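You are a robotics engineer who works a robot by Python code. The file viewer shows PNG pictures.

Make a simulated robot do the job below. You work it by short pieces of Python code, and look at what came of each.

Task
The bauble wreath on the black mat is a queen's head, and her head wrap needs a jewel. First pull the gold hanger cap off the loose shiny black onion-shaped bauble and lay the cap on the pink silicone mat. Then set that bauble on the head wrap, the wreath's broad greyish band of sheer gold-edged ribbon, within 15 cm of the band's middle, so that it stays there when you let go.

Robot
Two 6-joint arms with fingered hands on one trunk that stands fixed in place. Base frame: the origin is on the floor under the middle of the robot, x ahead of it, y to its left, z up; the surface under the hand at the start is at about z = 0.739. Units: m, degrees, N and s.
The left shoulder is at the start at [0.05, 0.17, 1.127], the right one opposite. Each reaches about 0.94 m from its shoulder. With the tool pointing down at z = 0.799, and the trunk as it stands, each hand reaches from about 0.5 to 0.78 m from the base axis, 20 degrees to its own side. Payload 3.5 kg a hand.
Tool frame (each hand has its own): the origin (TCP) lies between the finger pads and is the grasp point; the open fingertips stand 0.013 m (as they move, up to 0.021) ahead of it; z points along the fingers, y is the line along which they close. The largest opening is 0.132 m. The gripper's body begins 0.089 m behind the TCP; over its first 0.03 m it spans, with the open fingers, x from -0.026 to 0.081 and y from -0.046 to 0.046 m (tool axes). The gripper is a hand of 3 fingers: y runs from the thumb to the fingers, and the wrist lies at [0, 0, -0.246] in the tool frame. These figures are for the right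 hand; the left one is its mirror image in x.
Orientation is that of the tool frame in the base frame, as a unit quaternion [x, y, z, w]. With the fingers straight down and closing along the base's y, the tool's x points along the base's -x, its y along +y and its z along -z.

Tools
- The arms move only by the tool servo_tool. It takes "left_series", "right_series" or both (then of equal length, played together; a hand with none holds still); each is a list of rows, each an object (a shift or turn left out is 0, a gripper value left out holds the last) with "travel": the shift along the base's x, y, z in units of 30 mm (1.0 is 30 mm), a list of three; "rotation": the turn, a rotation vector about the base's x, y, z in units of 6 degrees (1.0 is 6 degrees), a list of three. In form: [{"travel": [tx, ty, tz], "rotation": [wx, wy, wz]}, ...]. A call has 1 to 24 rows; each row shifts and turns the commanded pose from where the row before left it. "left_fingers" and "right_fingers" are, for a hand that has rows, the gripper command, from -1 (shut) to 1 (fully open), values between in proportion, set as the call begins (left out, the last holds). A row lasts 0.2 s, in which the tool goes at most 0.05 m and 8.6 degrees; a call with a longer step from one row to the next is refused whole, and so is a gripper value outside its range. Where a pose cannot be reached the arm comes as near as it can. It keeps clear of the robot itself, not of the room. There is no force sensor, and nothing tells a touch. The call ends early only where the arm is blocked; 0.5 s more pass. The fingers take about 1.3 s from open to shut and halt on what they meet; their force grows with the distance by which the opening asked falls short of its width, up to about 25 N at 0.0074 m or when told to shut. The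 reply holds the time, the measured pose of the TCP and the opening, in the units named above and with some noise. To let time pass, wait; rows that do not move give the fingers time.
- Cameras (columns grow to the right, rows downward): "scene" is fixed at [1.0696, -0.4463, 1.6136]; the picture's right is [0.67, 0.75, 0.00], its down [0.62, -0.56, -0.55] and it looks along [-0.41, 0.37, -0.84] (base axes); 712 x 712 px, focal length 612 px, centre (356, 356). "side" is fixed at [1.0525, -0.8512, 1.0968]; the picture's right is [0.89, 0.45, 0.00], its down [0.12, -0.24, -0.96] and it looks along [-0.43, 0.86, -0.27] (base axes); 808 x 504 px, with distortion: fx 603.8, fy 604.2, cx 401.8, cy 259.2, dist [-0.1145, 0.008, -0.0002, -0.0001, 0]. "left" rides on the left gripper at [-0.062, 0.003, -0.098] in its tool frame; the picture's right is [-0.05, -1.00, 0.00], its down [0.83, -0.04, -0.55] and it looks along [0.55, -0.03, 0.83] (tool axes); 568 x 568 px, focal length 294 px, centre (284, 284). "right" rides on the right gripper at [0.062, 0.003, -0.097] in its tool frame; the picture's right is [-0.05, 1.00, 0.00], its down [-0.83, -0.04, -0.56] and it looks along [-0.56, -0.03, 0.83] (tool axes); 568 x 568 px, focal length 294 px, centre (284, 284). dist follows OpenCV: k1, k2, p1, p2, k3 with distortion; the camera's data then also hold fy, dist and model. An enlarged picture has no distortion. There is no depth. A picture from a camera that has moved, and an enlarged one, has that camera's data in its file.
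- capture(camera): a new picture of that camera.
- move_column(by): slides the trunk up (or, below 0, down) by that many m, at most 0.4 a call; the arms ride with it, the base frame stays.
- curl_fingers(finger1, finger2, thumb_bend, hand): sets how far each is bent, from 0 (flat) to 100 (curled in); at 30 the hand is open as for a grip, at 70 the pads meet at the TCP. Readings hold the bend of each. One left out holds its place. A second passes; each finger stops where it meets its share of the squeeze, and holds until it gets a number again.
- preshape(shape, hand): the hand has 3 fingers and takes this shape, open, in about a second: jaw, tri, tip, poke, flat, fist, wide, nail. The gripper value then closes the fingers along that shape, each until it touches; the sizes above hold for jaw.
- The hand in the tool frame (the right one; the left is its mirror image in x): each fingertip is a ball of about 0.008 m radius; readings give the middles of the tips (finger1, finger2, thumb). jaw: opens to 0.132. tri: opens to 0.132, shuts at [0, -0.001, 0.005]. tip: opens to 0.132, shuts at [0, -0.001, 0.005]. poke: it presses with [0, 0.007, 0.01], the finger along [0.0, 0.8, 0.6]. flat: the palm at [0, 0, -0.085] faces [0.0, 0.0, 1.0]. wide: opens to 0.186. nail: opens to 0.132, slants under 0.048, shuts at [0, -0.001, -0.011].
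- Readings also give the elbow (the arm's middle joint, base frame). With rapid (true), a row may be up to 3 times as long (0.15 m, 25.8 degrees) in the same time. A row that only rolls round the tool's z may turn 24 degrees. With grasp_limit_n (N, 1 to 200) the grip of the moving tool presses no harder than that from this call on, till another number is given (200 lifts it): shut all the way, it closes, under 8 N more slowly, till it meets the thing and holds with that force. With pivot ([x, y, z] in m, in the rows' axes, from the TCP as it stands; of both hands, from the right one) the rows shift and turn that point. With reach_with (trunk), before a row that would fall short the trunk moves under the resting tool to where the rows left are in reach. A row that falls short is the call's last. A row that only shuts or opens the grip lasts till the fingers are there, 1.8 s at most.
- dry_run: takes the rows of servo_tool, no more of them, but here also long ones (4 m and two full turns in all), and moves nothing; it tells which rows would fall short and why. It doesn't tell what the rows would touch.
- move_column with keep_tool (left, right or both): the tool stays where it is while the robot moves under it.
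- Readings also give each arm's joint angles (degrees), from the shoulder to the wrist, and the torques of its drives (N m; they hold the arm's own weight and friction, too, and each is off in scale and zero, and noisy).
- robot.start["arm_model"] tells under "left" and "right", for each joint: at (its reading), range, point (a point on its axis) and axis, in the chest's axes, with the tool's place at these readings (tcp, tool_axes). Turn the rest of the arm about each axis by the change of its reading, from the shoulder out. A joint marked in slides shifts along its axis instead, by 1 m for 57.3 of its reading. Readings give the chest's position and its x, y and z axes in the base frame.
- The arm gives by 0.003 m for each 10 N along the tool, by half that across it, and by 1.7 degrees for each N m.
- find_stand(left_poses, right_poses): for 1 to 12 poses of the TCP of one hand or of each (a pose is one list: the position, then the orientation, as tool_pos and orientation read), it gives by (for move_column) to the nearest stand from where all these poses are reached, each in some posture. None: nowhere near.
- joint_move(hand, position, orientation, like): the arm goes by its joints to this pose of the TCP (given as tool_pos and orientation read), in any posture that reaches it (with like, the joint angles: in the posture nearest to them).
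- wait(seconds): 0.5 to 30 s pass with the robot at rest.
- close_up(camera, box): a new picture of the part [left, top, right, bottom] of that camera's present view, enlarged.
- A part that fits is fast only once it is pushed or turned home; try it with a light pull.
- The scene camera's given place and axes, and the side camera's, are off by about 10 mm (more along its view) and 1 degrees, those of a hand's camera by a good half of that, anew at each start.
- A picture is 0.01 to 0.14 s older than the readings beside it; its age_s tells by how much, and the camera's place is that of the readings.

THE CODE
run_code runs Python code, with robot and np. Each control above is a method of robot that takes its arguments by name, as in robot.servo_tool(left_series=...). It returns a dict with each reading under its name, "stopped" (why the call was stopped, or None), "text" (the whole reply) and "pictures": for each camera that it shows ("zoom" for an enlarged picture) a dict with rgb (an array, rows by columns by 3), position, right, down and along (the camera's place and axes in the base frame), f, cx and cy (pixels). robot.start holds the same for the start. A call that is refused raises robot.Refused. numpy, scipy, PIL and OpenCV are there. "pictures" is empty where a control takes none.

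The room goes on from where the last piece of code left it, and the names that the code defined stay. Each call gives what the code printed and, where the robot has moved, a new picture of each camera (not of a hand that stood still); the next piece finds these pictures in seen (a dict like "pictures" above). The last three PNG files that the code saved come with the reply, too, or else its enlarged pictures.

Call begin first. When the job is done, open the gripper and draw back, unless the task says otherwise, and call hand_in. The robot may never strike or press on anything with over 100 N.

Request:
begin()

```text
The code runs in /workdir/runs/start0.
time_s: 0.0
left_tool_pos: [0.5169, 0.1846, 1.0941]
left_orientation: [-0.001, 1.0, 0.001, 0.0]
left_opening: 0.1319
left_shape: jaw
left_bend: [30.0, 30.0, 30.0]
left_fingertips: [[-0.0116, 0.0742, 0.0055], [0.0115, 0.0747, 0.0053], [-0.0006, -0.0749, 0.0035]]
left_joint angles: [1.7, 114.7, 0.0, 5.3, 0.0, -114.7, 88.3]
left_joint torques: [-0.28, 12.95, 0.23, 15.02, -0.06, 0.07, 0.04]
left_elbow: [0.4258, 0.1796, 1.2989]
right_tool_pos: [0.6152, -0.2637, 1.0251]
right_orientation: [0.0, 1.0, 0.0, -0.001]
right_opening: 0.1319
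right_shape: jaw
right_bend: [30.0, 30.0, 30.0]
right_fingertips: [[0.0122, 0.0744, 0.0046], [-0.0118, 0.0739, 0.0046], [-0.0001, -0.0744, 0.0038]]
right_joint angles: [9.4, 104.2, 0.0, 9.8, 0.0, -104.2, -99.4]
right_joint torques: [-1.39, 13.04, -0.11, 7.5, 0.05, 0.05, 0.02]
right_elbow: [0.5226, -0.2494, 1.2463]
trunk travel left (down, up): [-0.612, 0.098]
chest position: [0.0007, 0.0001, 1.1273]
chest axes: [[1.0, -0.0002, -0.001], [0.0002, 1.0, 0.0001], [0.001, -0.0001, 1.0]]
at 0 s; pictures: scene, right, left, side
```

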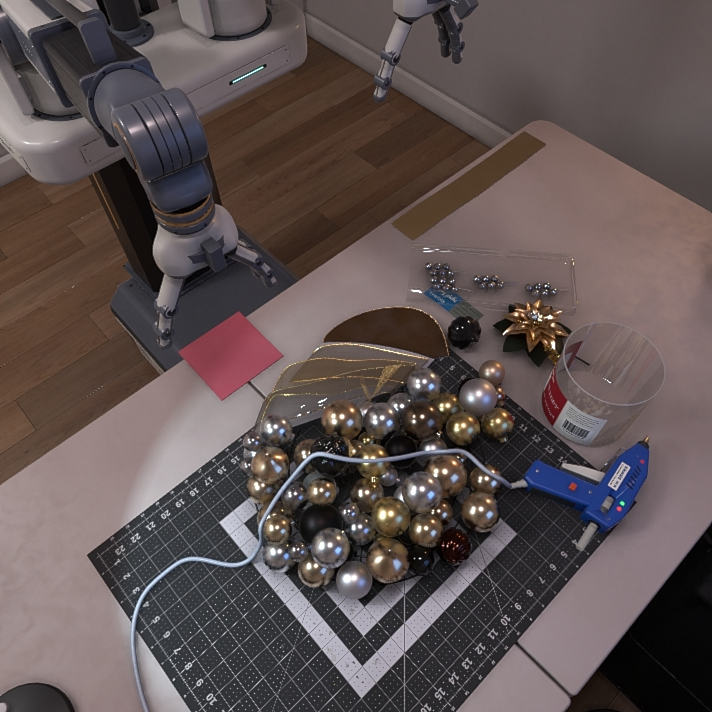

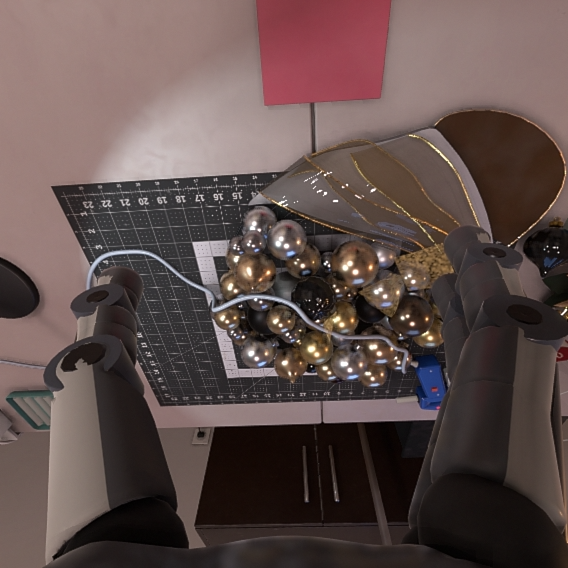

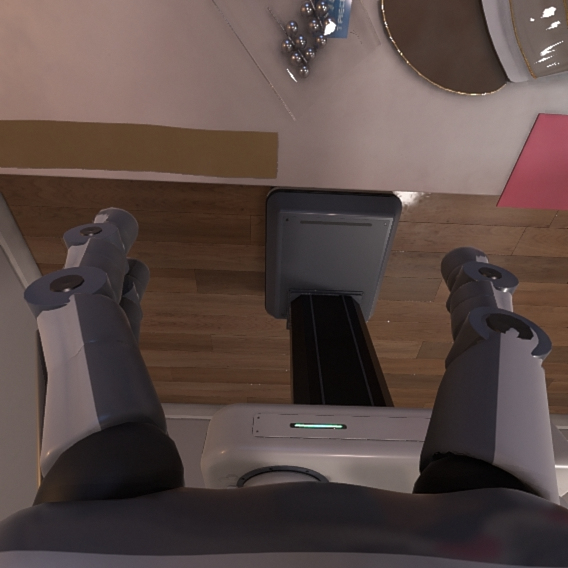

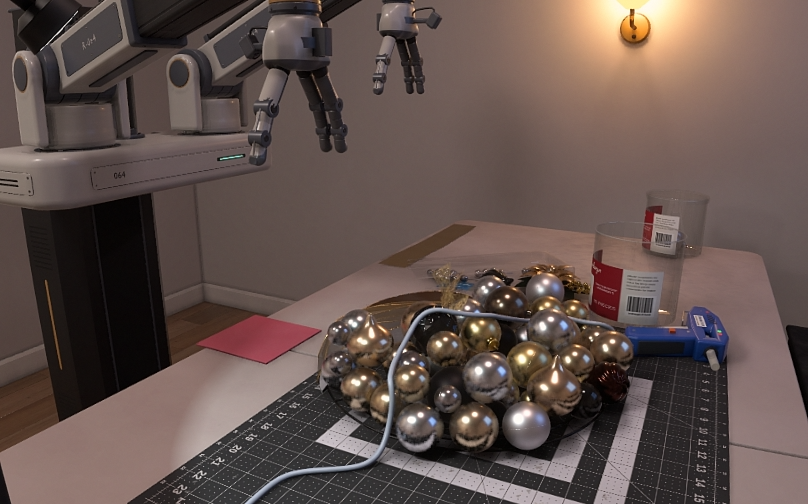

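```python
print(robot.start.keys())
print(robot.start["arm_model"])
from PIL import Image
def save(p,name): Image.fromarray(np.asarray(p['rgb']).astype(np.uint8)).save(name)
a=robot.close_up(camera="scene",box=[405,275,525,395])
save(a['pictures']['zoom'],'a.png')
b=robot.close_up(camera="scene",box=[240,280,480,520])
save(b['pictures']['zoom'],'b.png')
c=robot.close_up(camera="right",box=[240,80,568,408])
save(c['pictures']['zoom'],'c.png')
for k,v in robot.start['pictures'].items(): print(k,{kk:vv for kk,vv in v.items() if kk!='rgb'})
print({kk:vv for kk,vv in a['pictures']['zoom'].items() if kk!='rgb'}, a['pictures']['zoom']['rgb'].shape)
print(a['text'])
```

```text
dict_keys(['stopped', 'text', 'time_s', 'left_tool_pos', 'left_orientation', 'left_opening', 'left_shape', 'left_bend', 'left_fingertips', 'left_joint angles', 'left_joint torques', 'left_elbow', 'right_tool_pos', 'right_orientation', 'right_opening', 'right_shape', 'right_bend', 'right_fingertips', 'right_joint angles', 'right_joint torques', 'right_elbow', 'trunk travel left (down, up)', 'chest position', 'chest axes', 'pictures', 'arm_model'])
{'left': {'at': [1.73, 114.72, 0.0, 5.31, 0.0, -114.72, 88.26], 'range': [[-107.0, 107.0], [38.0, 138.0], [0.0, 0.0], [0.0, 16.0], [-164.0, 164.0], [-115.0, 115.0], [-172.0, 172.0]], 'point': [[0.0491, 0.1701, -0.1292], [0.0489, 0.1701, 0.0008], [0.3212, 0.1784, 0.1265], [0.4235, 0.1815, 0.1737], [0.4235, 0.1815, 0.1737], [0.5143, 0.1842, 0.2156], [0.5143, 0.1842, 0.1506]], 'axis': [[-0.001, 0.0001, 1.0], [0.0302, -0.9995, 0.0001], [0.0, 0.0, 0.0], [0.9076, 0.0275, 0.419], [-0.9076, -0.0275, -0.419], [0.0302, -0.9995, 0.0001], [-0.001, 0.0, 1.0]], 'slides': [False, False, False, True, False, False, False], 'tcp': [0.5145, 0.1842, -0.0307], 'tool_axes': [[-1.0, 0.0002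, -0.001], [0.0002, 1.0, 0.0], [0.001, 0.0, -1.0]]}, 'right': {'at': [9.36, 104.24, 0.0, 9.8, 0.0, -104.24, -99.35], 'range': [[-107.0, 107.0], [38.0, 138.0], [0.0, 0.0], [0.0, 16.0], [-164.0, 164.0], [-115.0, 115.0], [-172.0, 172.0]], 'point': [[0.0491, -0.1699, -0.1292], [0.0489, -0.1699, 0.0008], [0.3358, -0.2172, 0.0749], [0.5184, -0.2473, 0.122], [0.5184, -0.2473, 0.122], [0.614, -0.2631, 0.1467], [0.6141, -0.2631, 0.0817]], 'axis': [[0.001, -0.0001, -1.0], [-0.1627, -0.9867, -0.0001], [0.0, 0.0, 0.0], [0.9561, -0.1576, 0.2469], [0.9561, -0.1576, 0.2469], [-0.1627, -0.9867, 0.0], [0.001, -0.0002, -1.0]], 'slides': [False, False, False, True, False, False, False], 'tcp': [0.6143, -0.2631, -0.0996], 'tool_axes': [[-1.0, 0.0002, -0.001], [0.0002, 1.0, -0.0002], [0.001, -0.0002, -1.0]]}}
scene {'position': array([ 1.0696, -0.4463,  1.6136]), 'right': array([0.6668, 0.7452, 0.    ]), 'down': array([ 0.6226, -0.5571, -0.5495]), 'along': array([-0.4095,  0.3664, -0.8355]), 'f': 611.8, 'cx': 356.0, 'cy': 356.0, 'age_s': 0.071}
right {'position': array([ 0.5537, -0.2591,  1.1236]), 'right': array([5.000e-02, 9.987e-01, 5.000e-04]), 'down': array([ 0.8318, -0.042 ,  0.5534]), 'along': array([ 0.5527, -0.0272, -0.8329]), 'f': 293.7, 'cx': 284.0, 'cy': 284.0, 'age_s': 0.037}
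left {'position': array([0.578 , 0.1849, 1.1901]), 'right': array([ 5.140e-02, -9.987e-01,  1.000e-04]), 'down': array([-0.8306, -0.0427,  0.5553]), 'along': array([-0.5545, -0.0286, -0.8316]), 'f': 293.7, 'cx': 284.0, 'cy': 284.0, 'age_s': 0.053}
side {'position': array([ 1.0525, -0.8512,  1.0968]), 'right': array([0.8928, 0.4504, 0.    ]), 'down': array([ 0.1225, -0.2429, -0.9623]), 'along': array([-0.4334,  0.8592, -0.2721]), 'f': 603.8, 'cx': 401.8, 'cy': 259.2, 'fy': 604.2, 'dist': array([-1.145e-01,  8.000e-03, -2.000e-04, -1.000e-04,  0.000e+00]), 'model': 'radial', 'age_s': 0.051}
{'position': array([ 1.0696, -0.4463,  1.6136]), 'right': array([0.6668, 0.7452, 0.    ]), 'down': array([ 0.6226, -0.5571, -0.5495]), 'along': array([-0.4095,  0.3664, -0.8355]), 'f': 3629.9, 'cx': -290.7, 'cy': 480.6, 'age_s': 0.071} (712, 712, 3)
5.93 times; it has an f, cx and cy of its own
at 0 s; pictures: a.png, b.png, c.png
```

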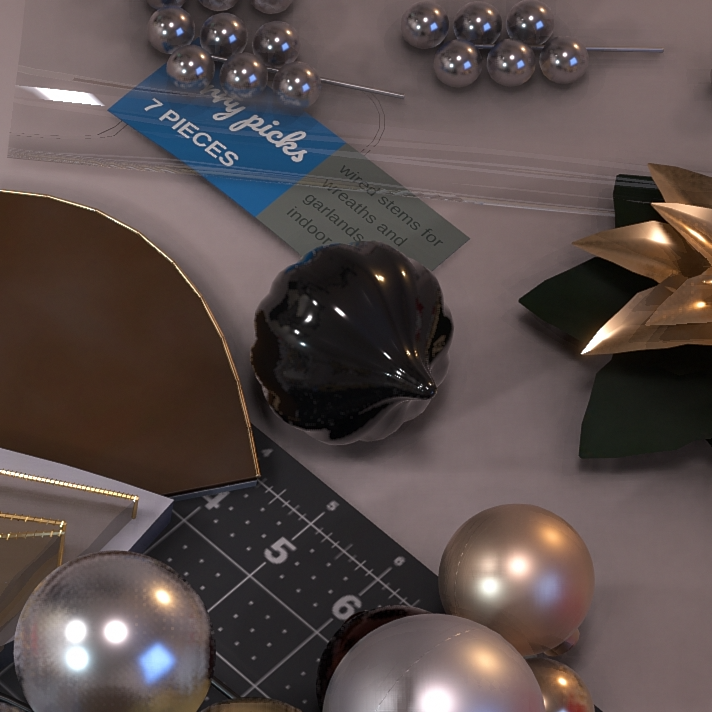

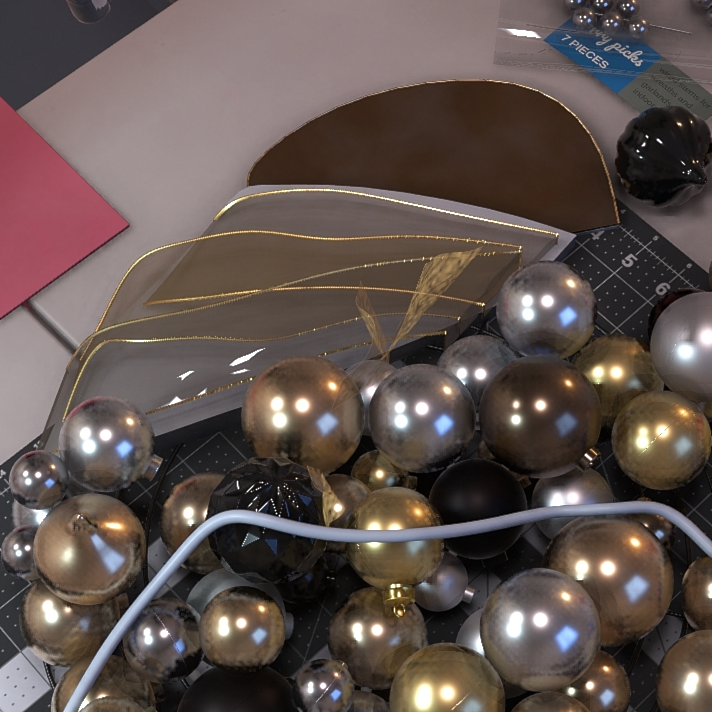

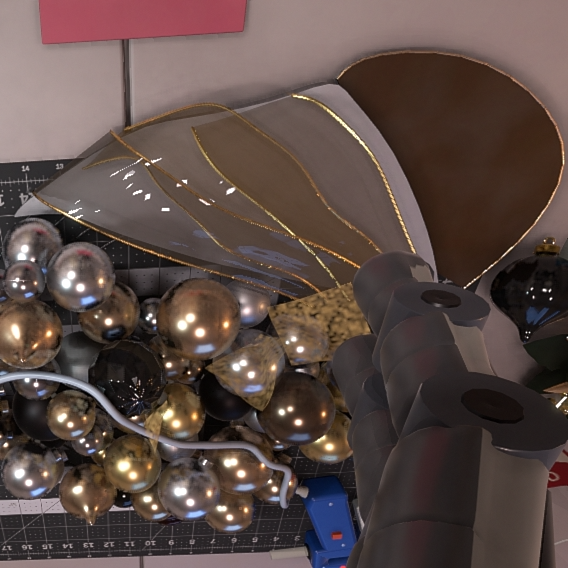

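```python
from scipy.spatial.transform import Rotation as Rot
import cv2
def ray(p,u,v):
    if 'dist' in p and p.get('dist') is not None:
        K=np.array([[p['f'],0,p['cx']],[0,p['fy'],p['cy']],[0,0,1]])
        x,y=cv2.undistortPoints(np.array([[[u,v]]],float),K,np.array(p['dist']))[0,0]
    else:
        x,y=(u-p['cx'])/p['f'],(v-p['cy'])/p['f']
    d=p['along']+x*p['right']+y*p['down']
    return np.array(p['position']),d/np.linalg.norm(d)
def onz(p,u,v,z):
    o,d=ray(p,u,v); return o+d*(z-o[2])/d[2]
def proj(p,X):
    X=np.array(X)-p['position']
    return np.array([p['cx']+p['f']*X@p['right']/(X@p['along']),p['cy']+p['f']*X@p['down']/(X@p['along'])])
def tri(obs):
    A=np.zeros((3,3));b=np.zeros(3);rs=[]
    for p,u,v in obs:
        o,d=ray(p,u,v);M=np.eye(3)-np.outer(d,d);A+=M;b+=M@o;rs.append((o,M))
    X=np.linalg.solve(A,b)
    return X,[round(float(np.linalg.norm(M@(X-o))),4) for o,M in rs]
np.set_printoptions(precision=4,suppress=True)
S0=robot.start['pictures']
za,zb,zc=a['pictures']['zoom'],b['pictures']['zoom'],c['pictures']['zoom']
print('bauble',tri([(za,352,341),(zc,535,292)]), onz(za,352,341,0.768), onz(zc,535,292,0.768))
print('tip',tri([(za,432,390),(zc,531,340)]))
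for n,(s,r) in {'pink1':((284,357),(382,98)),'pink2':((221,399),(264,105))}.items():
    print(n,tri([(S0['scene'],*s),(S0['right'],*r)]),onz(S0['scene'],*s,0.741),onz(S0['right'],*r,0.741))
print('pink',[onz(S0['scene'],*s,0.741) for s in [(238,312),(284,357),(221,399),(178,352)]])
print('pink L',[onz(S0['left'],*s,0.741) for s in [(538,113),(497,206)]])
print('band',[onz(S0['scene'],*s,0.77) for s in [(325,343),(435,360),(255,430),(340,385)]])
print('poins',onz(S0['scene'],535,325,0.77), 'jar',onz(S0['scene'],585,420,0.739), 'ball',onz(S0['scene'],492,373,0.77))
print(robot.start['text'])
d=robot.close_up(camera="right",box=[478,200,568,290]); save(d['pictures']['zoom'],'a.png')
e=robot.close_up(camera="side",box=[300,230,600,400]); save(e['pictures']['zoom'],'b.png')
```

```text
bauble (array([0.7465, 0.0852, 0.7754]), [0.0031, 0.0031]) [0.7421 0.0934 0.768 ] [0.7505 0.0884 0.768 ]
tip (array([0.7783, 0.0803, 0.7933]), [0.001, 0.001])
pink1 (array([ 0.5669, -0.1569,  0.7505]), [0.0026, 0.0026]) [ 0.5616 -0.1565  0.741 ] [ 0.5675 -0.1515  0.741 ]
pink2 (array([ 0.5661, -0.2836,  0.7536]), [0.0027, 0.0027]) [ 0.5576 -0.2838  0.741 ] [ 0.5675 -0.2819  0.741 ]
pink [array([ 0.4306, -0.1583,  0.741 ]), array([ 0.5616, -0.1565,  0.741 ]), array([ 0.5576, -0.2838,  0.741 ]), array([ 0.4323, -0.2856,  0.741 ])]
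pink L [array([ 0.5677, -0.1524,  0.741 ]), array([ 0.4419, -0.1553,  0.741 ])]
band [array([ 0.6021, -0.0976,  0.77  ]), array([0.7486, 0.0151, 0.77  ]), array([ 0.6541, -0.2817,  0.77  ]), array([ 0.6805, -0.1325,  0.77  ])]
poins [0.8127 0.1936 0.77  ] jar [0.9768 0.1287 0.739 ] ball [0.8277 0.0659 0.77  ]
time_s: 0.0
left_tool_pos: [0.5169, 0.1846, 1.0941]
left_orientation: [-0.001, 1.0, 0.001, 0.0]
left_opening: 0.1319
left_shape: jaw
left_bend: [30.0, 30.0, 30.0]
left_fingertips: [[-0.0116, 0.0742, 0.0055], [0.0115, 0.0747, 0.0053], [-0.0006, -0.0749, 0.0035]]
left_joint angles: [1.7, 114.7, 0.0, 5.3, 0.0, -114.7, 88.3]
left_joint torques: [-0.28, 12.95, 0.23, 15.02, -0.06, 0.07, 0.04]
left_elbow: [0.4258, 0.1796, 1.2989]
right_tool_pos: [0.6152, -0.2637, 1.0251]
right_orientation: [0.0, 1.0, 0.0, -0.001]
right_opening: 0.1319
right_shape: jaw
right_bend: [30.0, 30.0, 30.0]
right_fingertips: [[0.0122, 0.0744, 0.0046], [-0.0118, 0.0739, 0.0046], [-0.0001, -0.0744, 0.0038]]
right_joint angles: [9.4, 104.2, 0.0, 9.8, 0.0, -104.2, -99.4]
right_joint torques: [-1.39, 13.04, -0.11, 7.5, 0.05, 0.05, 0.02]
right_elbow: [0.5226, -0.2494, 1.2463]
trunk travel left (down, up): [-0.612, 0.098]
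chest position: [0.0007, 0.0001, 1.1273]
chest axes: [[1.0, -0.0002, -0.001], [0.0002, 1.0, 0.0001], [0.001, -0.0001, 1.0]]
at 0 s; pictures: a.png, b.png
```

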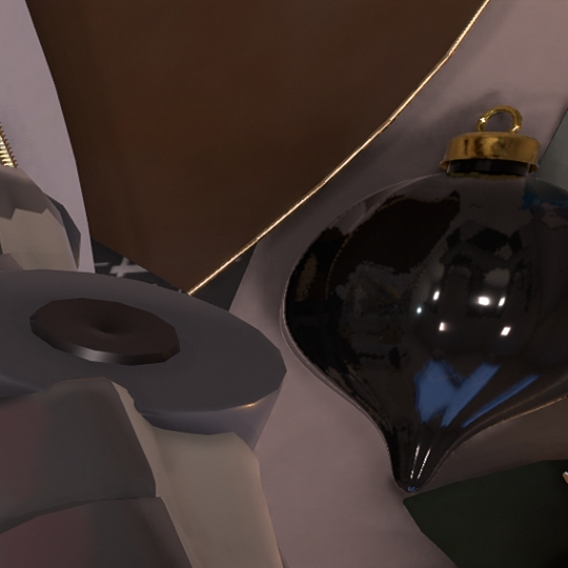

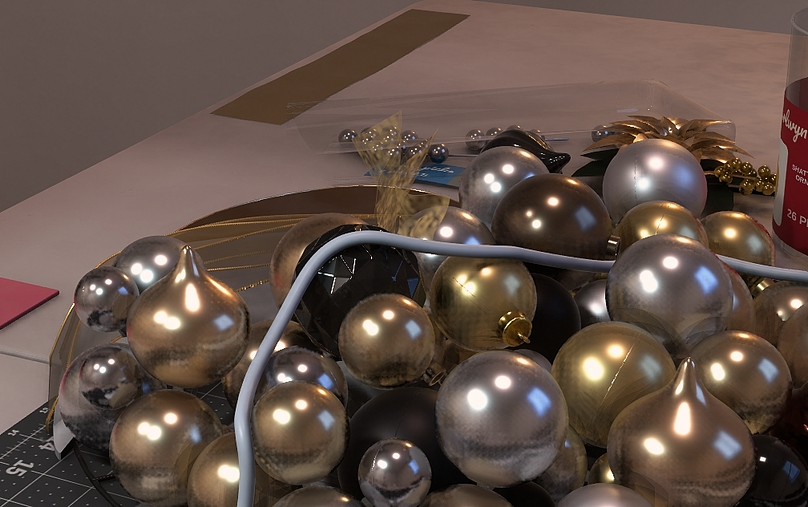

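```python
ST={'r':robot.start}
def upd(r):
    if 'left_tool_pos' in r or 'right_tool_pos' in r:
        d=dict(ST['r']); d.update({k:v for k,v in r.items() if k!='pictures'}); ST['r']=d
    return r
def pose(h):
    r=ST['r']; return np.array(r[h+'_tool_pos'],float),Rot.from_quat(r[h+'_orientation'])
def rows_between(p0,R0,p1,R1,step=0.03,rstep=6.0,n=None):
    dp=np.array(p1)-p0; rv=(R1*R0.inv()).as_rotvec(degrees=True)
    if n is None: n=int(max(1,np.ceil(np.linalg.norm(dp)/step),np.ceil(np.linalg.norm(rv)/rstep)))
    return [{'travel':list(map(float,dp/n/0.03)),'rotation':list(map(float,rv/n/6))} for _ in range(n)]
def show(h=None):
    r=ST['r']
    for hh in ([h] if h else ['left','right']):
        print(hh,'pos',r[hh+'_tool_pos'],'q',r[hh+'_orientation'],'open',r[hh+'_opening'],'j',r[hh+'_joint angles'],'tq',r[hh+'_joint torques'])
def move(h,p1,R1=None,step=0.03,rstep=6.0,verbose=True,**kw):
    p0,R0=pose(h)
    if R1 is None: R1=R0
    rows=rows_between(p0,R0,p1,R1,step,rstep)
    for i in range(0,len(rows),24):
        r=upd(robot.servo_tool(**{h+'_series':rows[i:i+24]},**kw))
        if r['stopped']: print('STOPPED',r['stopped']); break
    p,R=pose(h)
    if verbose: print(h,'at',p,'err',np.array(p1)-p,'rot err',round(np.degrees((R1*R.inv()).magnitude()),2))
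    return r
def dry(h,p1,R1=None):
    p0,R0=pose(h)
    if R1 is None: R1=R0
    r=robot.dry_run(**{h+'_series':rows_between(p0,R0,p1,R1,n=8)}); print(r['text']); return r
RD=Rot.from_quat([0,1,0,0])
def E(ax,d): return Rot.from_euler(ax,d,degrees=True)
def frame(z,x=None,y=None):
    z=np.array(z,float);z/=np.linalg.norm(z)
    if x is not None:
        x=np.array(x,float);x-=z*(x@z);x/=np.linalg.norm(x);y=np.cross(z,x)
    else:
        y=np.array(y,float);y-=z*(y@z);y/=np.linalg.norm(y);x=np.cross(y,z)
    return Rot.from_matrix(np.stack([x,y,z],1))
def cap(c): 
    r=robot.capture(camera=c); return r['pictures'][c]
def zoom(c,box,name=None):
    r=robot.close_up(camera=c,box=[int(round(x)) for x in box]); p=r['pictures']['zoom']
    if name: save(p,name)
    return p
def zoomat(c,X,half,name=None):
    p=cap(c); u,v=proj(p,X); H,W=p['rgb'].shape[:2]
    u=min(max(u,half),W-half); v=min(max(v,half),H-half)
    return zoom(c,[u-half,v-half,u+half,v+half],name)
dry('right',[0.64,-0.13,0.93],RD)
r=move('right',[0.64,-0.13,0.93],RD)
print(r['text'])
V1=cap('right')
```

```text
every row is in reach
right fingertips at the last pose, as now bent (base frame): [[0.628, -0.056, 0.926], [0.652, -0.056, 0.926], [0.64, -0.205, 0.927]]
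right at [ 0.6385 -0.1309  0.9321] err [ 0.0015  0.0009 -0.0021] rot err 0.11
time_s: 2.4
left_tool_pos: [0.5165, 0.1846, 1.0939]
left_orientation: [-0.001, 1.0, 0.001, 0.0]
left_opening: 0.1319
left_shape: jaw
left_bend: [30.0, 30.0, 30.0]
left_fingertips: [[-0.0116, 0.0742, 0.0055], [0.0115, 0.0747, 0.0053], [-0.0006, -0.0749, 0.0035]]
left_joint angles: [1.7, 114.7, 0.0, 5.3, 0.0, -114.8, 88.3]
left_joint torques: [-0.19, 13.22, -0.14, 14.64, -0.07, 0.09, 0.02]
left_elbow: [0.4258, 0.1796, 1.2989]
right_tool_pos: [0.6385, -0.1309, 0.9321]
right_orientation: [0.0, 1.0, 0.0, -0.001]
right_opening: 0.1319
right_shape: jaw
right_bend: [30.0, 30.0, 30.0]
right_fingertips: [[0.0122, 0.0744, 0.0046], [-0.0118, 0.0739, 0.0046], [-0.0001, -0.0744, 0.0038]]
right_joint angles: [-3.9, 95.1, 0.0, 9.8, 0.0, -95.1, -86.1]
right_joint torques: [-1.03, 13.39, -0.02, 3.52, 0.09, 0.02, -0.02]
right_elbow: [0.5387, -0.1372, 1.17]
right joints allow a turn about the tool's z of: [250.0, -80.0]
trunk travel left (down, up): [-0.612, 0.098]
chest position: [0.0006, 0.0003, 1.1273]
chest axes: [[1.0, 0.0, -0.0009], [0.0, 1.0, -0.0001], [0.0009, 0.0001, 1.0]]
at 2 s; pictures: scene, right, side
```

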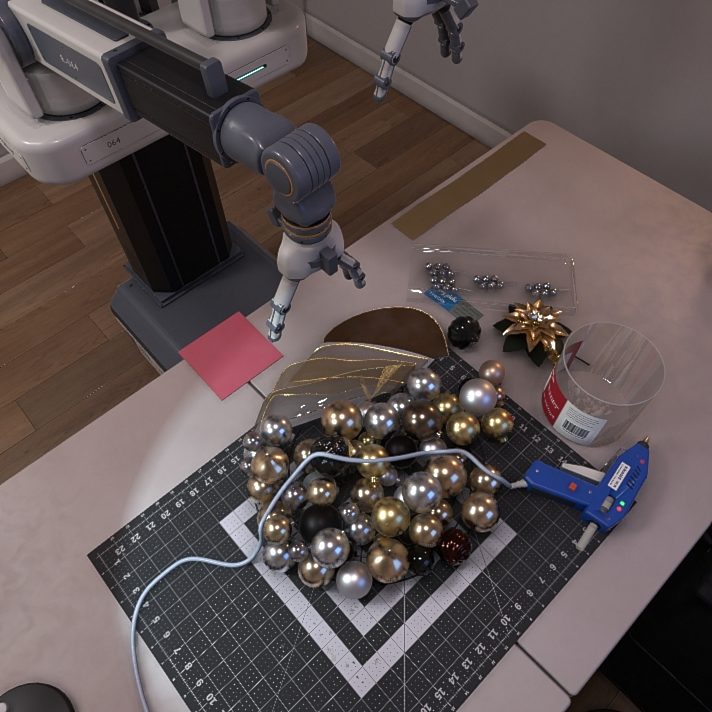

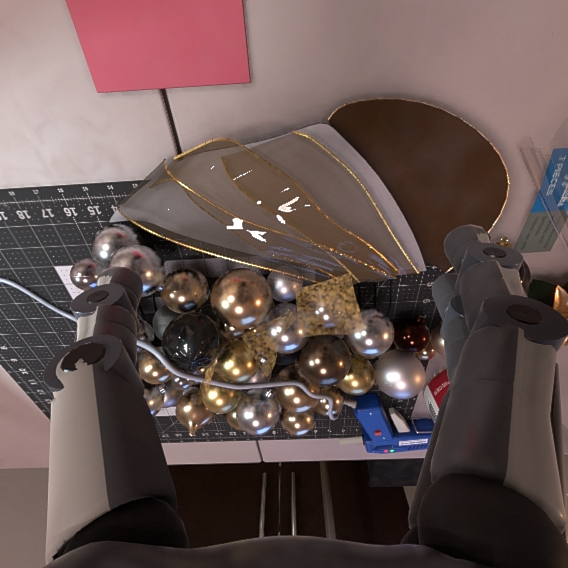

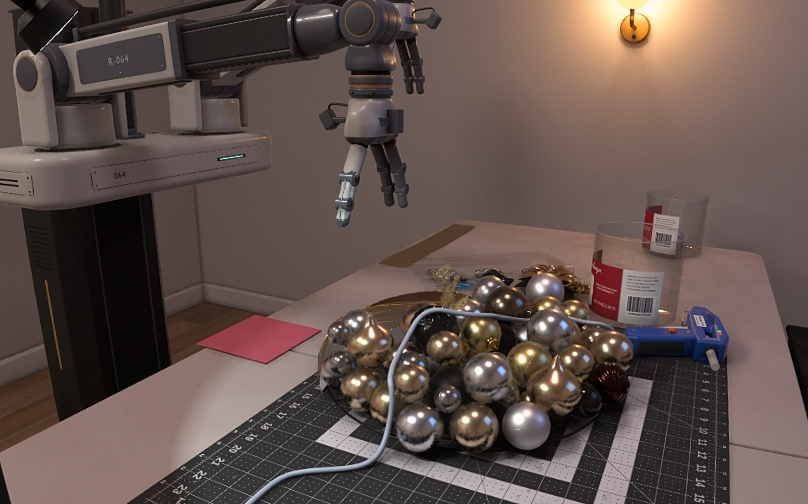

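```python
Z1=zoom('right',[100,60,440,400],'a.png')
move('right',[0.64,0.04,0.92],RD)
V2=cap('right')
Z2=zoomat('right',[0.747,0.087,0.768],55,'b.png')
Z2b=zoom('right',[0,60,340,400],'c.png')
```

```text
right at [0.6411 0.0399 0.921 ] err [-0.0011  0.0001 -0.001 ] rot err 0.11
at 4 s; pictures: scene, right, side, a.png, b.png, c.png
```

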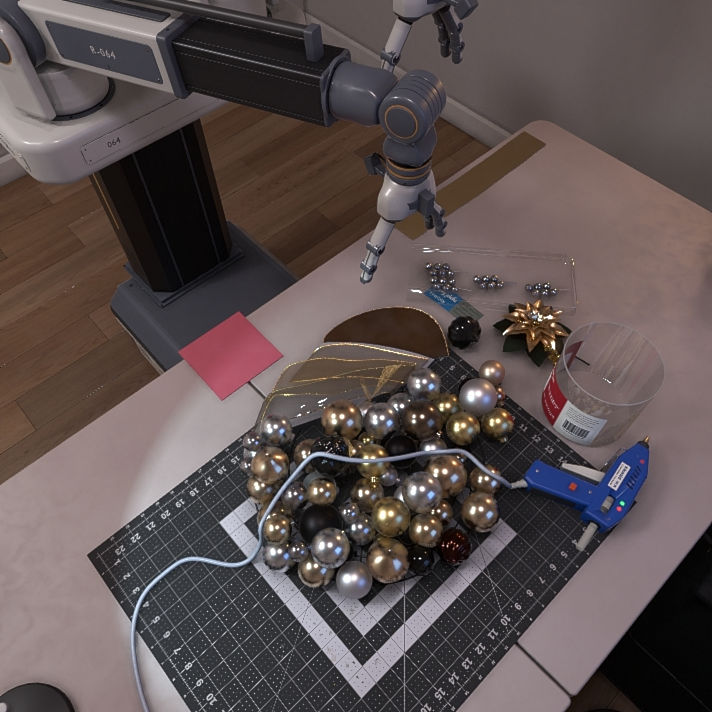

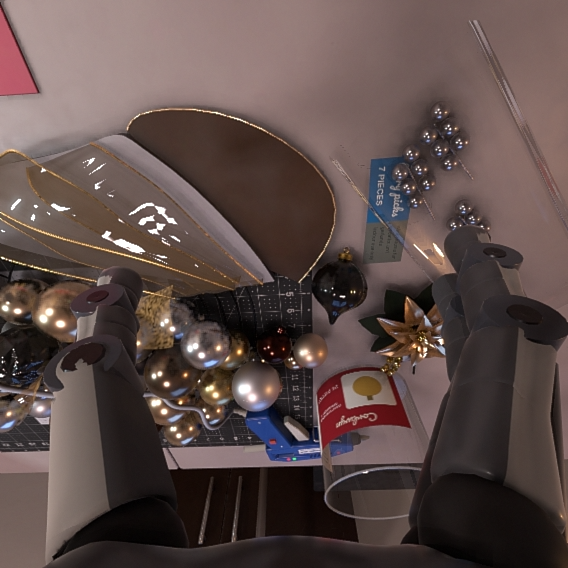

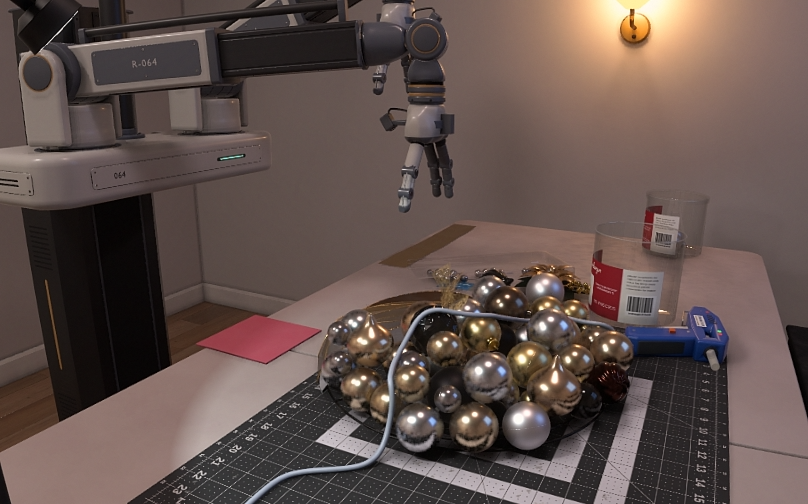

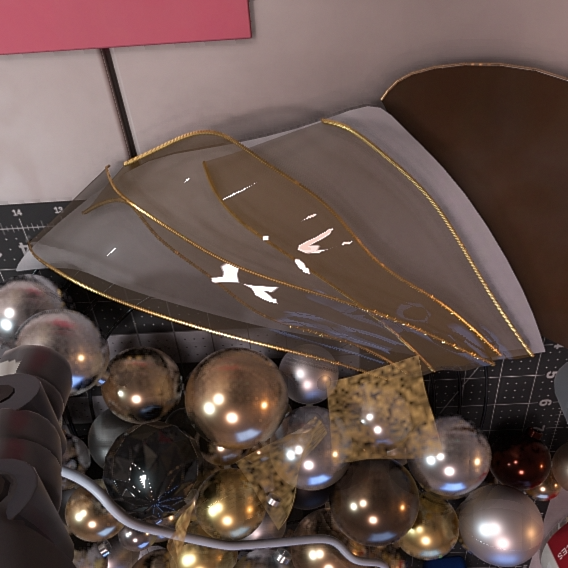

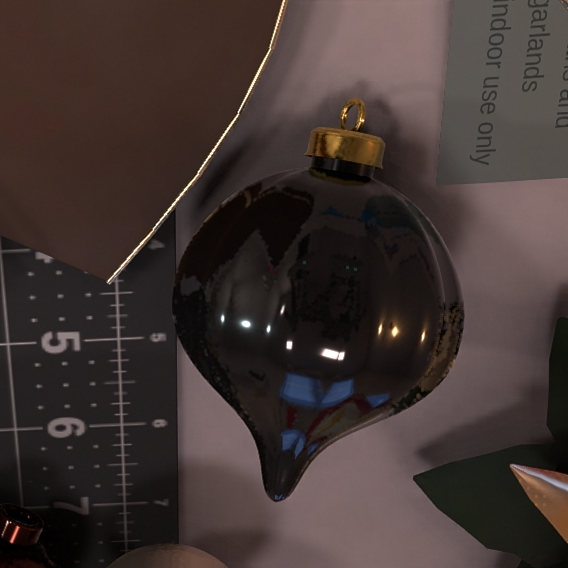

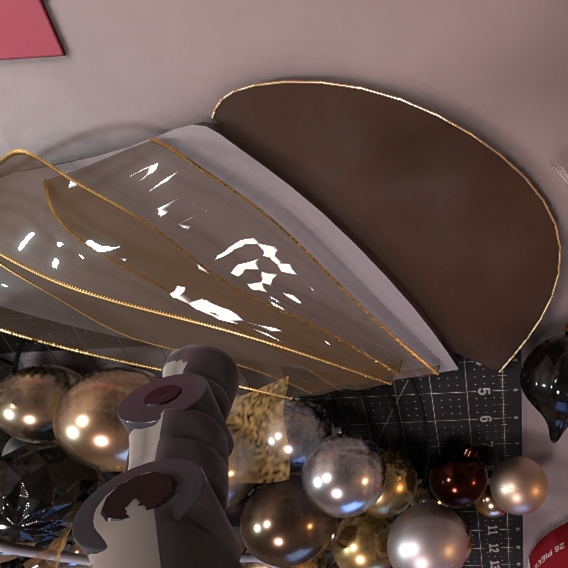

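```python
move('right',[0.60,0.09,0.83],E('y',-15)*RD)
V3=cap('right')
Z3=zoomat('right',[0.747,0.087,0.768],55,'a.png')
move('right',[0.60,-0.10,0.86],E('y',-15)*RD)
move('right',[0.56,-0.12,0.80],E('y',-25)*RD)
V4=cap('right')
Z4=zoom('right',[100,60,440,400],'b.png')
```

```text
right at [0.61   0.0795 0.8501] err [-0.01    0.0105 -0.0201] rot err 3.29
right at [ 0.5997 -0.1011  0.8609] err [ 0.0003  0.0011 -0.0009] rot err 0.17
right at [ 0.561  -0.1181  0.7972] err [-0.001  -0.0019  0.0028] rot err 0.58
at 8 s; pictures: scene, right, side, a.png, b.png
```

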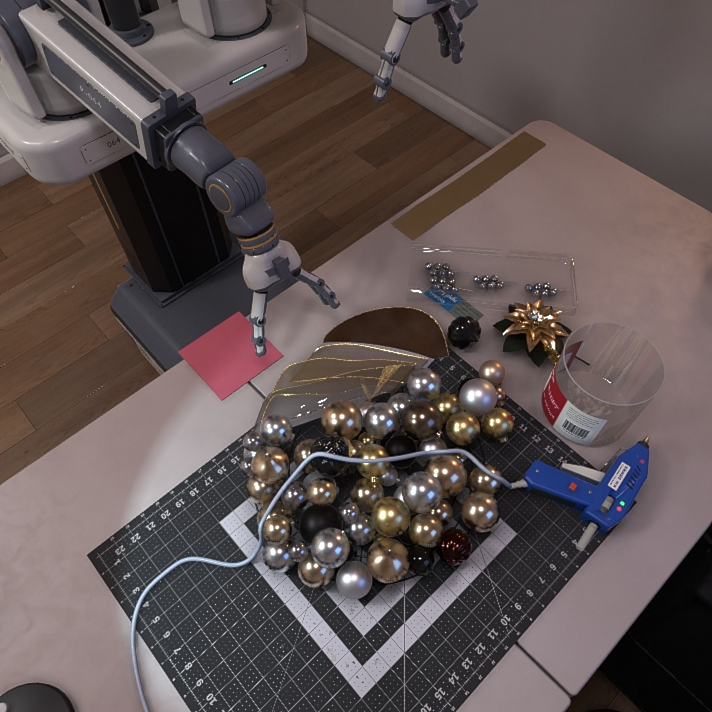

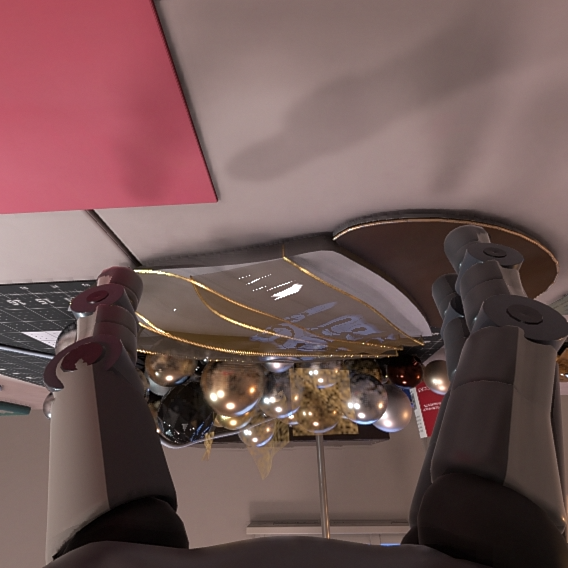

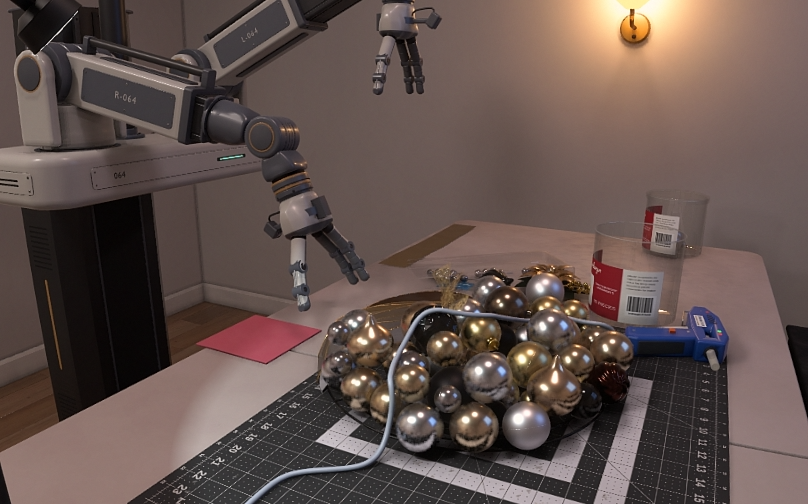

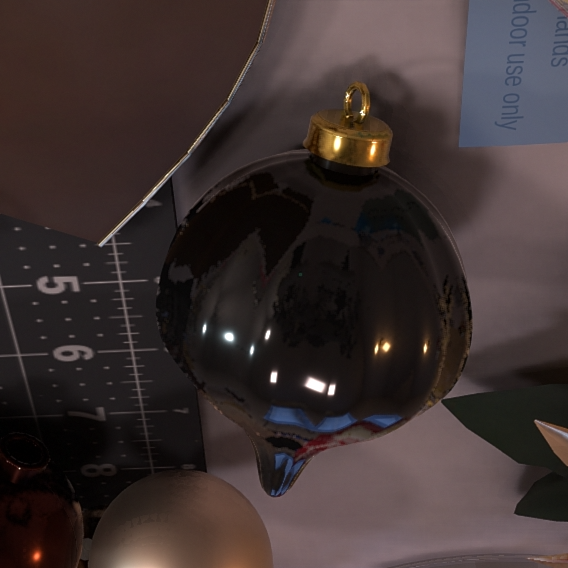

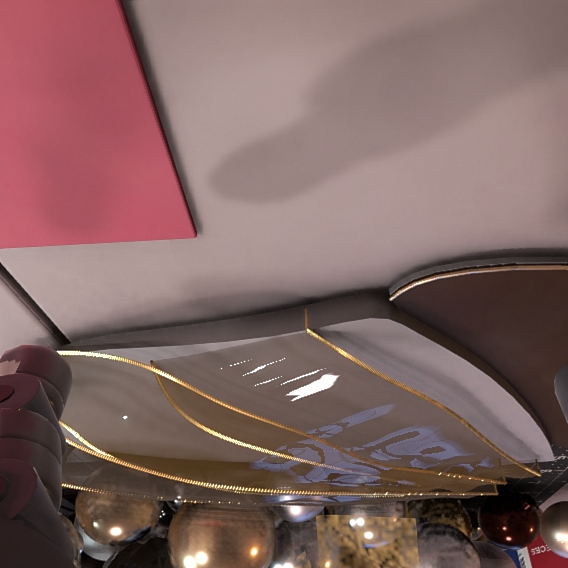

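```python
zd=d['pictures']['zoom']
print('tip',tri([(Z2,278,494),(Z3,277,490),(zd,411,485)]), tri([(Z2,278,494),(Z3,277,490),(zd,411,485),(za,430,389)]))
print('loop',tri([(Z2,352,116),(Z3,357,102),(zd,499,122)]))
print('capmid',tri([(Z2,346,146),(Z3,348,138),(zd,490,150)]))
print('center',tri([(Z2,319,305),(Z3,314,305)]),tri([(Z2,319,305),(Z3,314,305),(za,352,341)]))
for P,w in [(Z2,291),(Z3,316)]:
    print('dia',w/P['f']*((np.array([0.747,0.087,0.768])-P['position'])@P['along']))
print('cap dia',77/Z2['f']*((np.array([0.72,0.09,0.755])-Z2['position'])@Z2['along']))
print('face corner',tri([(Z2,109,282),(Z3,101,244),(zd,190,292)]))
print('pink corner',tri([(S0['right'],382,98),(V1,250,82),(V2,38,93),(Z4,196,236)]))
print('face L corner',tri([(zc,338,78),(Z1,381,101),(Z2b,212,118),(Z4,391,299)]))
print('gold1 end',tri([(zc,294,95),(Z1,323,121),(Z2b,152,140),(Z4,307,329)]))
print('gold2 end',tri([(zc,194,127),(Z1,204,162),(Z2b,46,180),(Z4,152,362)]))
print('gold1 far end',tri([(Z1,533,355),(Z2b,438,373),(Z4,540,474)]))
print('band far corner',tri([(Z1,543,352),(Z2b,457,370)]))
print('band left corner',tri([(Z1,17,269),(zc,15,215)]))
r=move('right',[0.56,-0.12,0.90],E('y',-15)*RD)
```

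```text
tip (array([0.7856, 0.0842, 0.7854]), [0.0007, 0.0007, 0.0013]) (array([0.7796, 0.0824, 0.7905]), [0.002, 0.002, 0.0042, 0.0032])
loop (array([0.7196, 0.1011, 0.7482]), [0.0012, 0.0011, 0.0022])
capmid (array([0.7246, 0.0994, 0.7515]), [0.0013, 0.0014, 0.0025])
center (array([0.7506, 0.0929, 0.77  ]), [0.0006, 0.0006]) (array([0.7454, 0.0914, 0.7744]), [0.0022, 0.001, 0.0021])
dia 0.05752112790927673
dia 0.0563470856992154
cap dia 0.015000871233599264
face corner (array([0.7582, 0.0522, 0.7459]), [0.0011, 0.0012, 0.0022])
pink corner (array([ 0.5701, -0.152 ,  0.7397]), [0.0027, 0.0011, 0.0031, 0.0021])
face L corner (array([ 0.6001, -0.0885,  0.7438]), [0.0034, 0.0009, 0.0026, 0.0022])
gold1 end (array([ 0.6073, -0.1187,  0.7504]), [0.0029, 0.0007, 0.0029, 0.0025])
gold2 end (array([ 0.6234, -0.1821,  0.7505]), [0.0025, 0.0012, 0.0031, 0.0022])
gold1 far end (array([0.7504, 0.0119, 0.7586]), [0.0005, 0.0016, 0.0018])
band far corner (array([0.7562, 0.0247, 0.7456]), [0.0002, 0.0002])
band left corner (array([ 0.6798, -0.3121,  0.7397]), [0.0009, 0.0009])
right at [ 0.557  -0.1195  0.9007] err [ 0.003  -0.0005 -0.0007] rot err 0.33
at 10 s; pictures: scene, right, side
```

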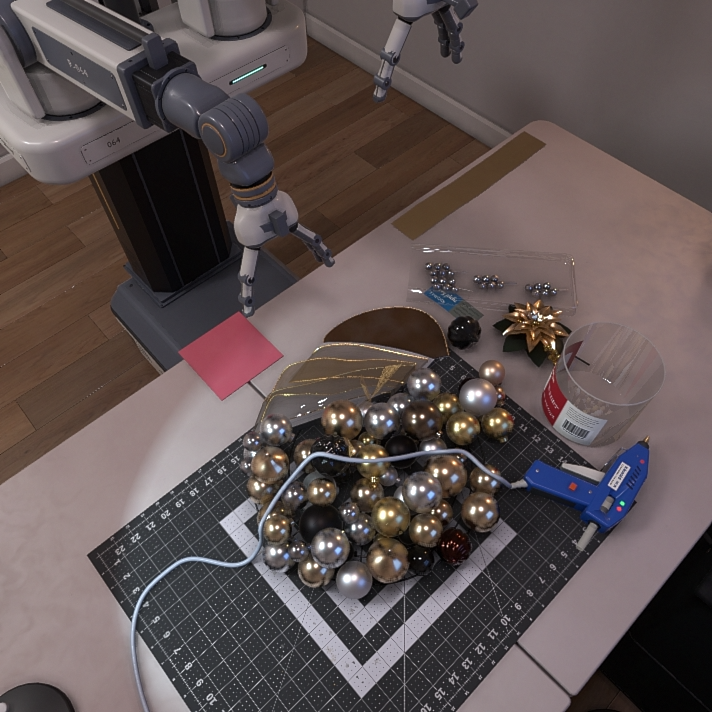

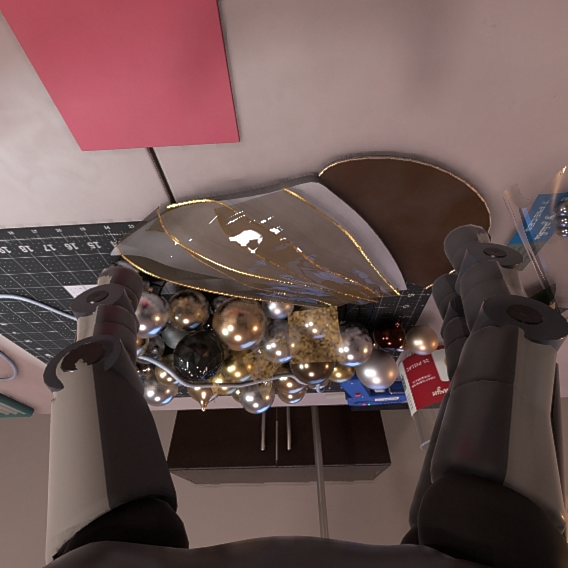

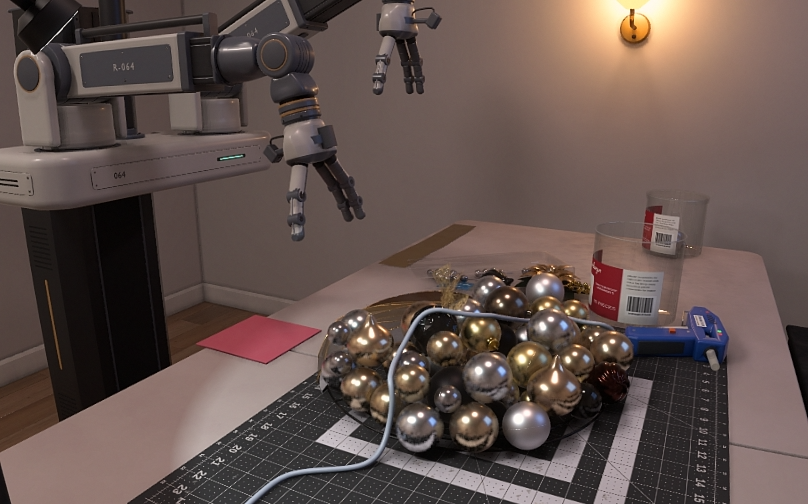

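```python
VR=[S0['right'],V1,V2,V3,V4,seen['right']]
move('right',[0.64,-0.30,0.92],E('z',70)*RD)
VR.append(cap('right'))
move('right',[0.64,-0.36,0.83],E('z',80)*E('y',-15)*RD)
V5=cap('right');VR.append(V5)
Z5=zoom('right',[120,120,450,450],'a.png')
save(V5,'b.png')
show('right')
```

```text
right at [ 0.6427 -0.2996  0.9188] err [-0.0027 -0.0004  0.0012] rot err 0.4
right at [ 0.6426 -0.3009  0.9168] err [-0.0026 -0.0591 -0.0868] rot err 17.43
right pos [0.6426, -0.3009, 0.9168] q [-0.573, 0.819, 0.004, 0.005] open 0.1319 j [12.7, 93.5, 0.0, 10.7, 0.7, -93.4, -172.6] tq [-1.32, 14.07, -0.06, 2.16, -0.05, 0.11, 0.02]
at 14 s; pictures: scene, right, side, a.png, b.png
```

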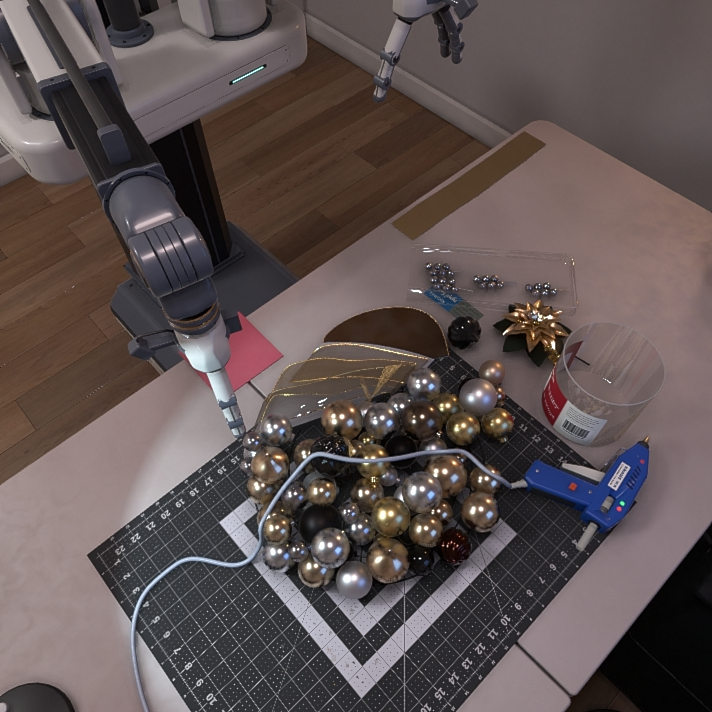

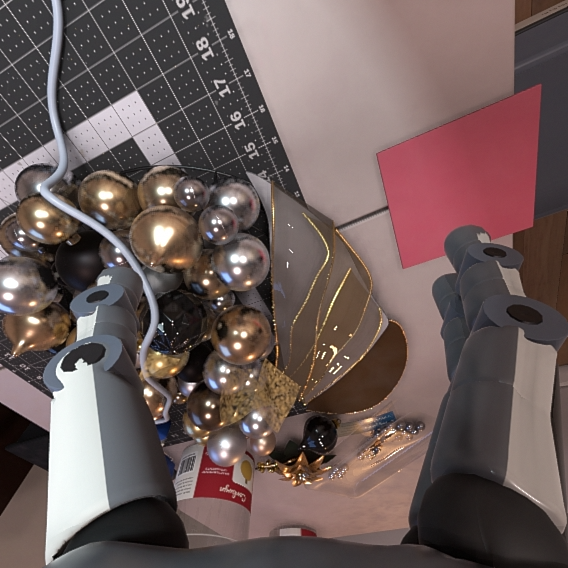

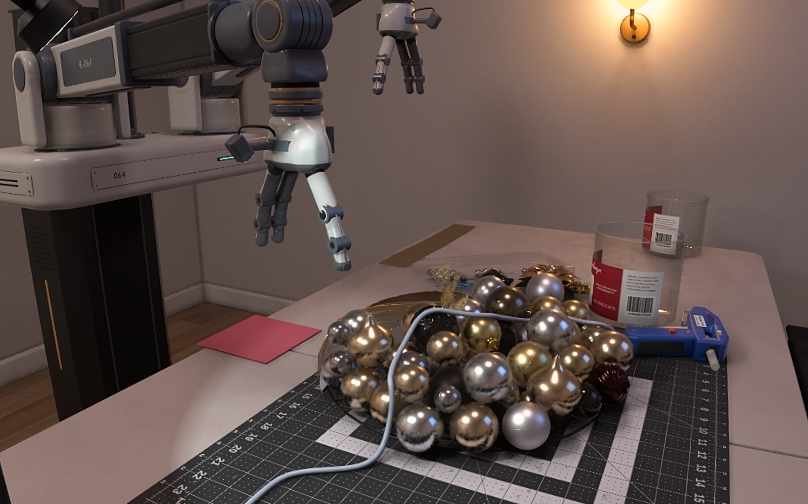

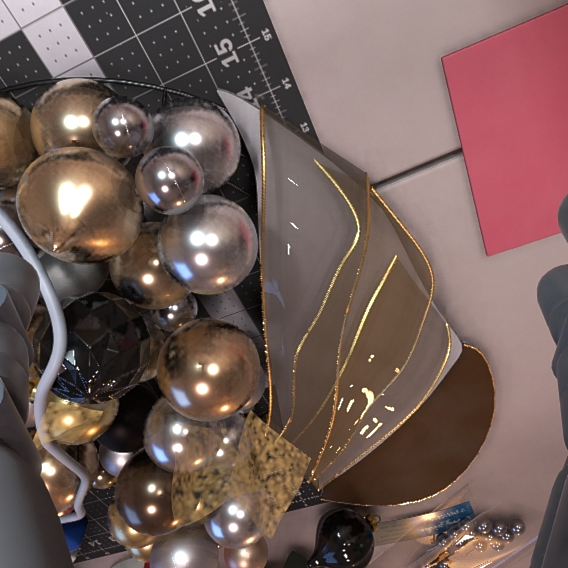

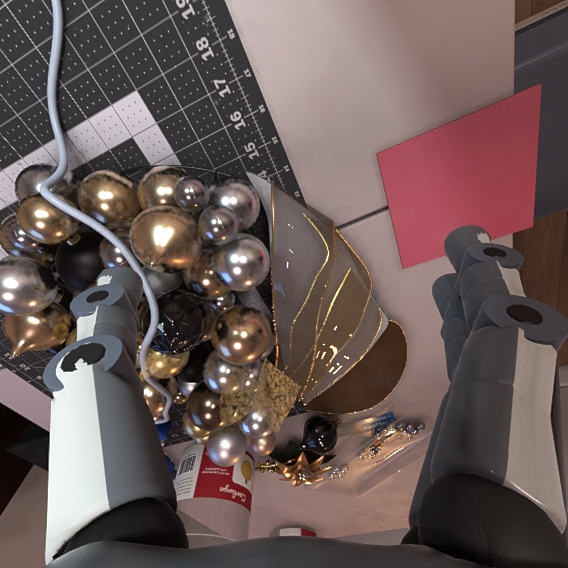

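```python
def move(h,p1,R1=None,step=0.03,rstep=6.0,verbose=True,**kw):
    p0,R0=pose(h)
    if R1 is None: R1=R0
    rows=rows_between(p0,R0,p1,R1,step,rstep)
    for i in range(0,len(rows),24):
        r=upd(robot.servo_tool(**{h+'_series':rows[i:i+24]},**kw))
        if r['stopped']: print('STOPPED',r['stopped']); break
    p,R=pose(h)
    e=np.array(p1)-p; re=np.degrees((R1*R.inv()).magnitude())
    if verbose: print(h,'at',p,'err',e,'rot err',round(re,2))
    if np.linalg.norm(e)>0.008 or re>2.5:
        print('SHORT:',[l for l in r['text'].split('\n') if not (l.startswith('left_') or l.startswith('right_') or l.startswith('chest') or l.startswith('trunk'))])
        raise RuntimeError('fell short')
    return r
move('right',[0.64,-0.20,0.92],RD,rstep=8)
VR.append(cap('right'))
move('right',[0.64,-0.08,0.92],E('z',-100)*RD,rstep=8)
V6=cap('right');VR.append(V6)
Z6=zoom('right',[100,80,460,440],'a.png')
move('right',[0.64,-0.01,0.83],E('z',-110)*E('y',-20)*RD)
V7=cap('right');VR.append(V7)
Z7=zoom('right',[120,120,450,450],'b.png')
save(V6,'c.png')
```

```text
right at [ 0.64   -0.1993  0.9192] err [ 0.     -0.0007  0.0008] rot err 0.43
right at [ 0.6387 -0.0791  0.9213] err [ 0.0013 -0.0009 -0.0013] rot err 0.22
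right at [ 0.6423 -0.0098  0.8308] err [-0.0023 -0.0002 -0.0008] rot err 0.3
at 20 s; pictures: scene, right, side, a.png, b.png, c.png
```

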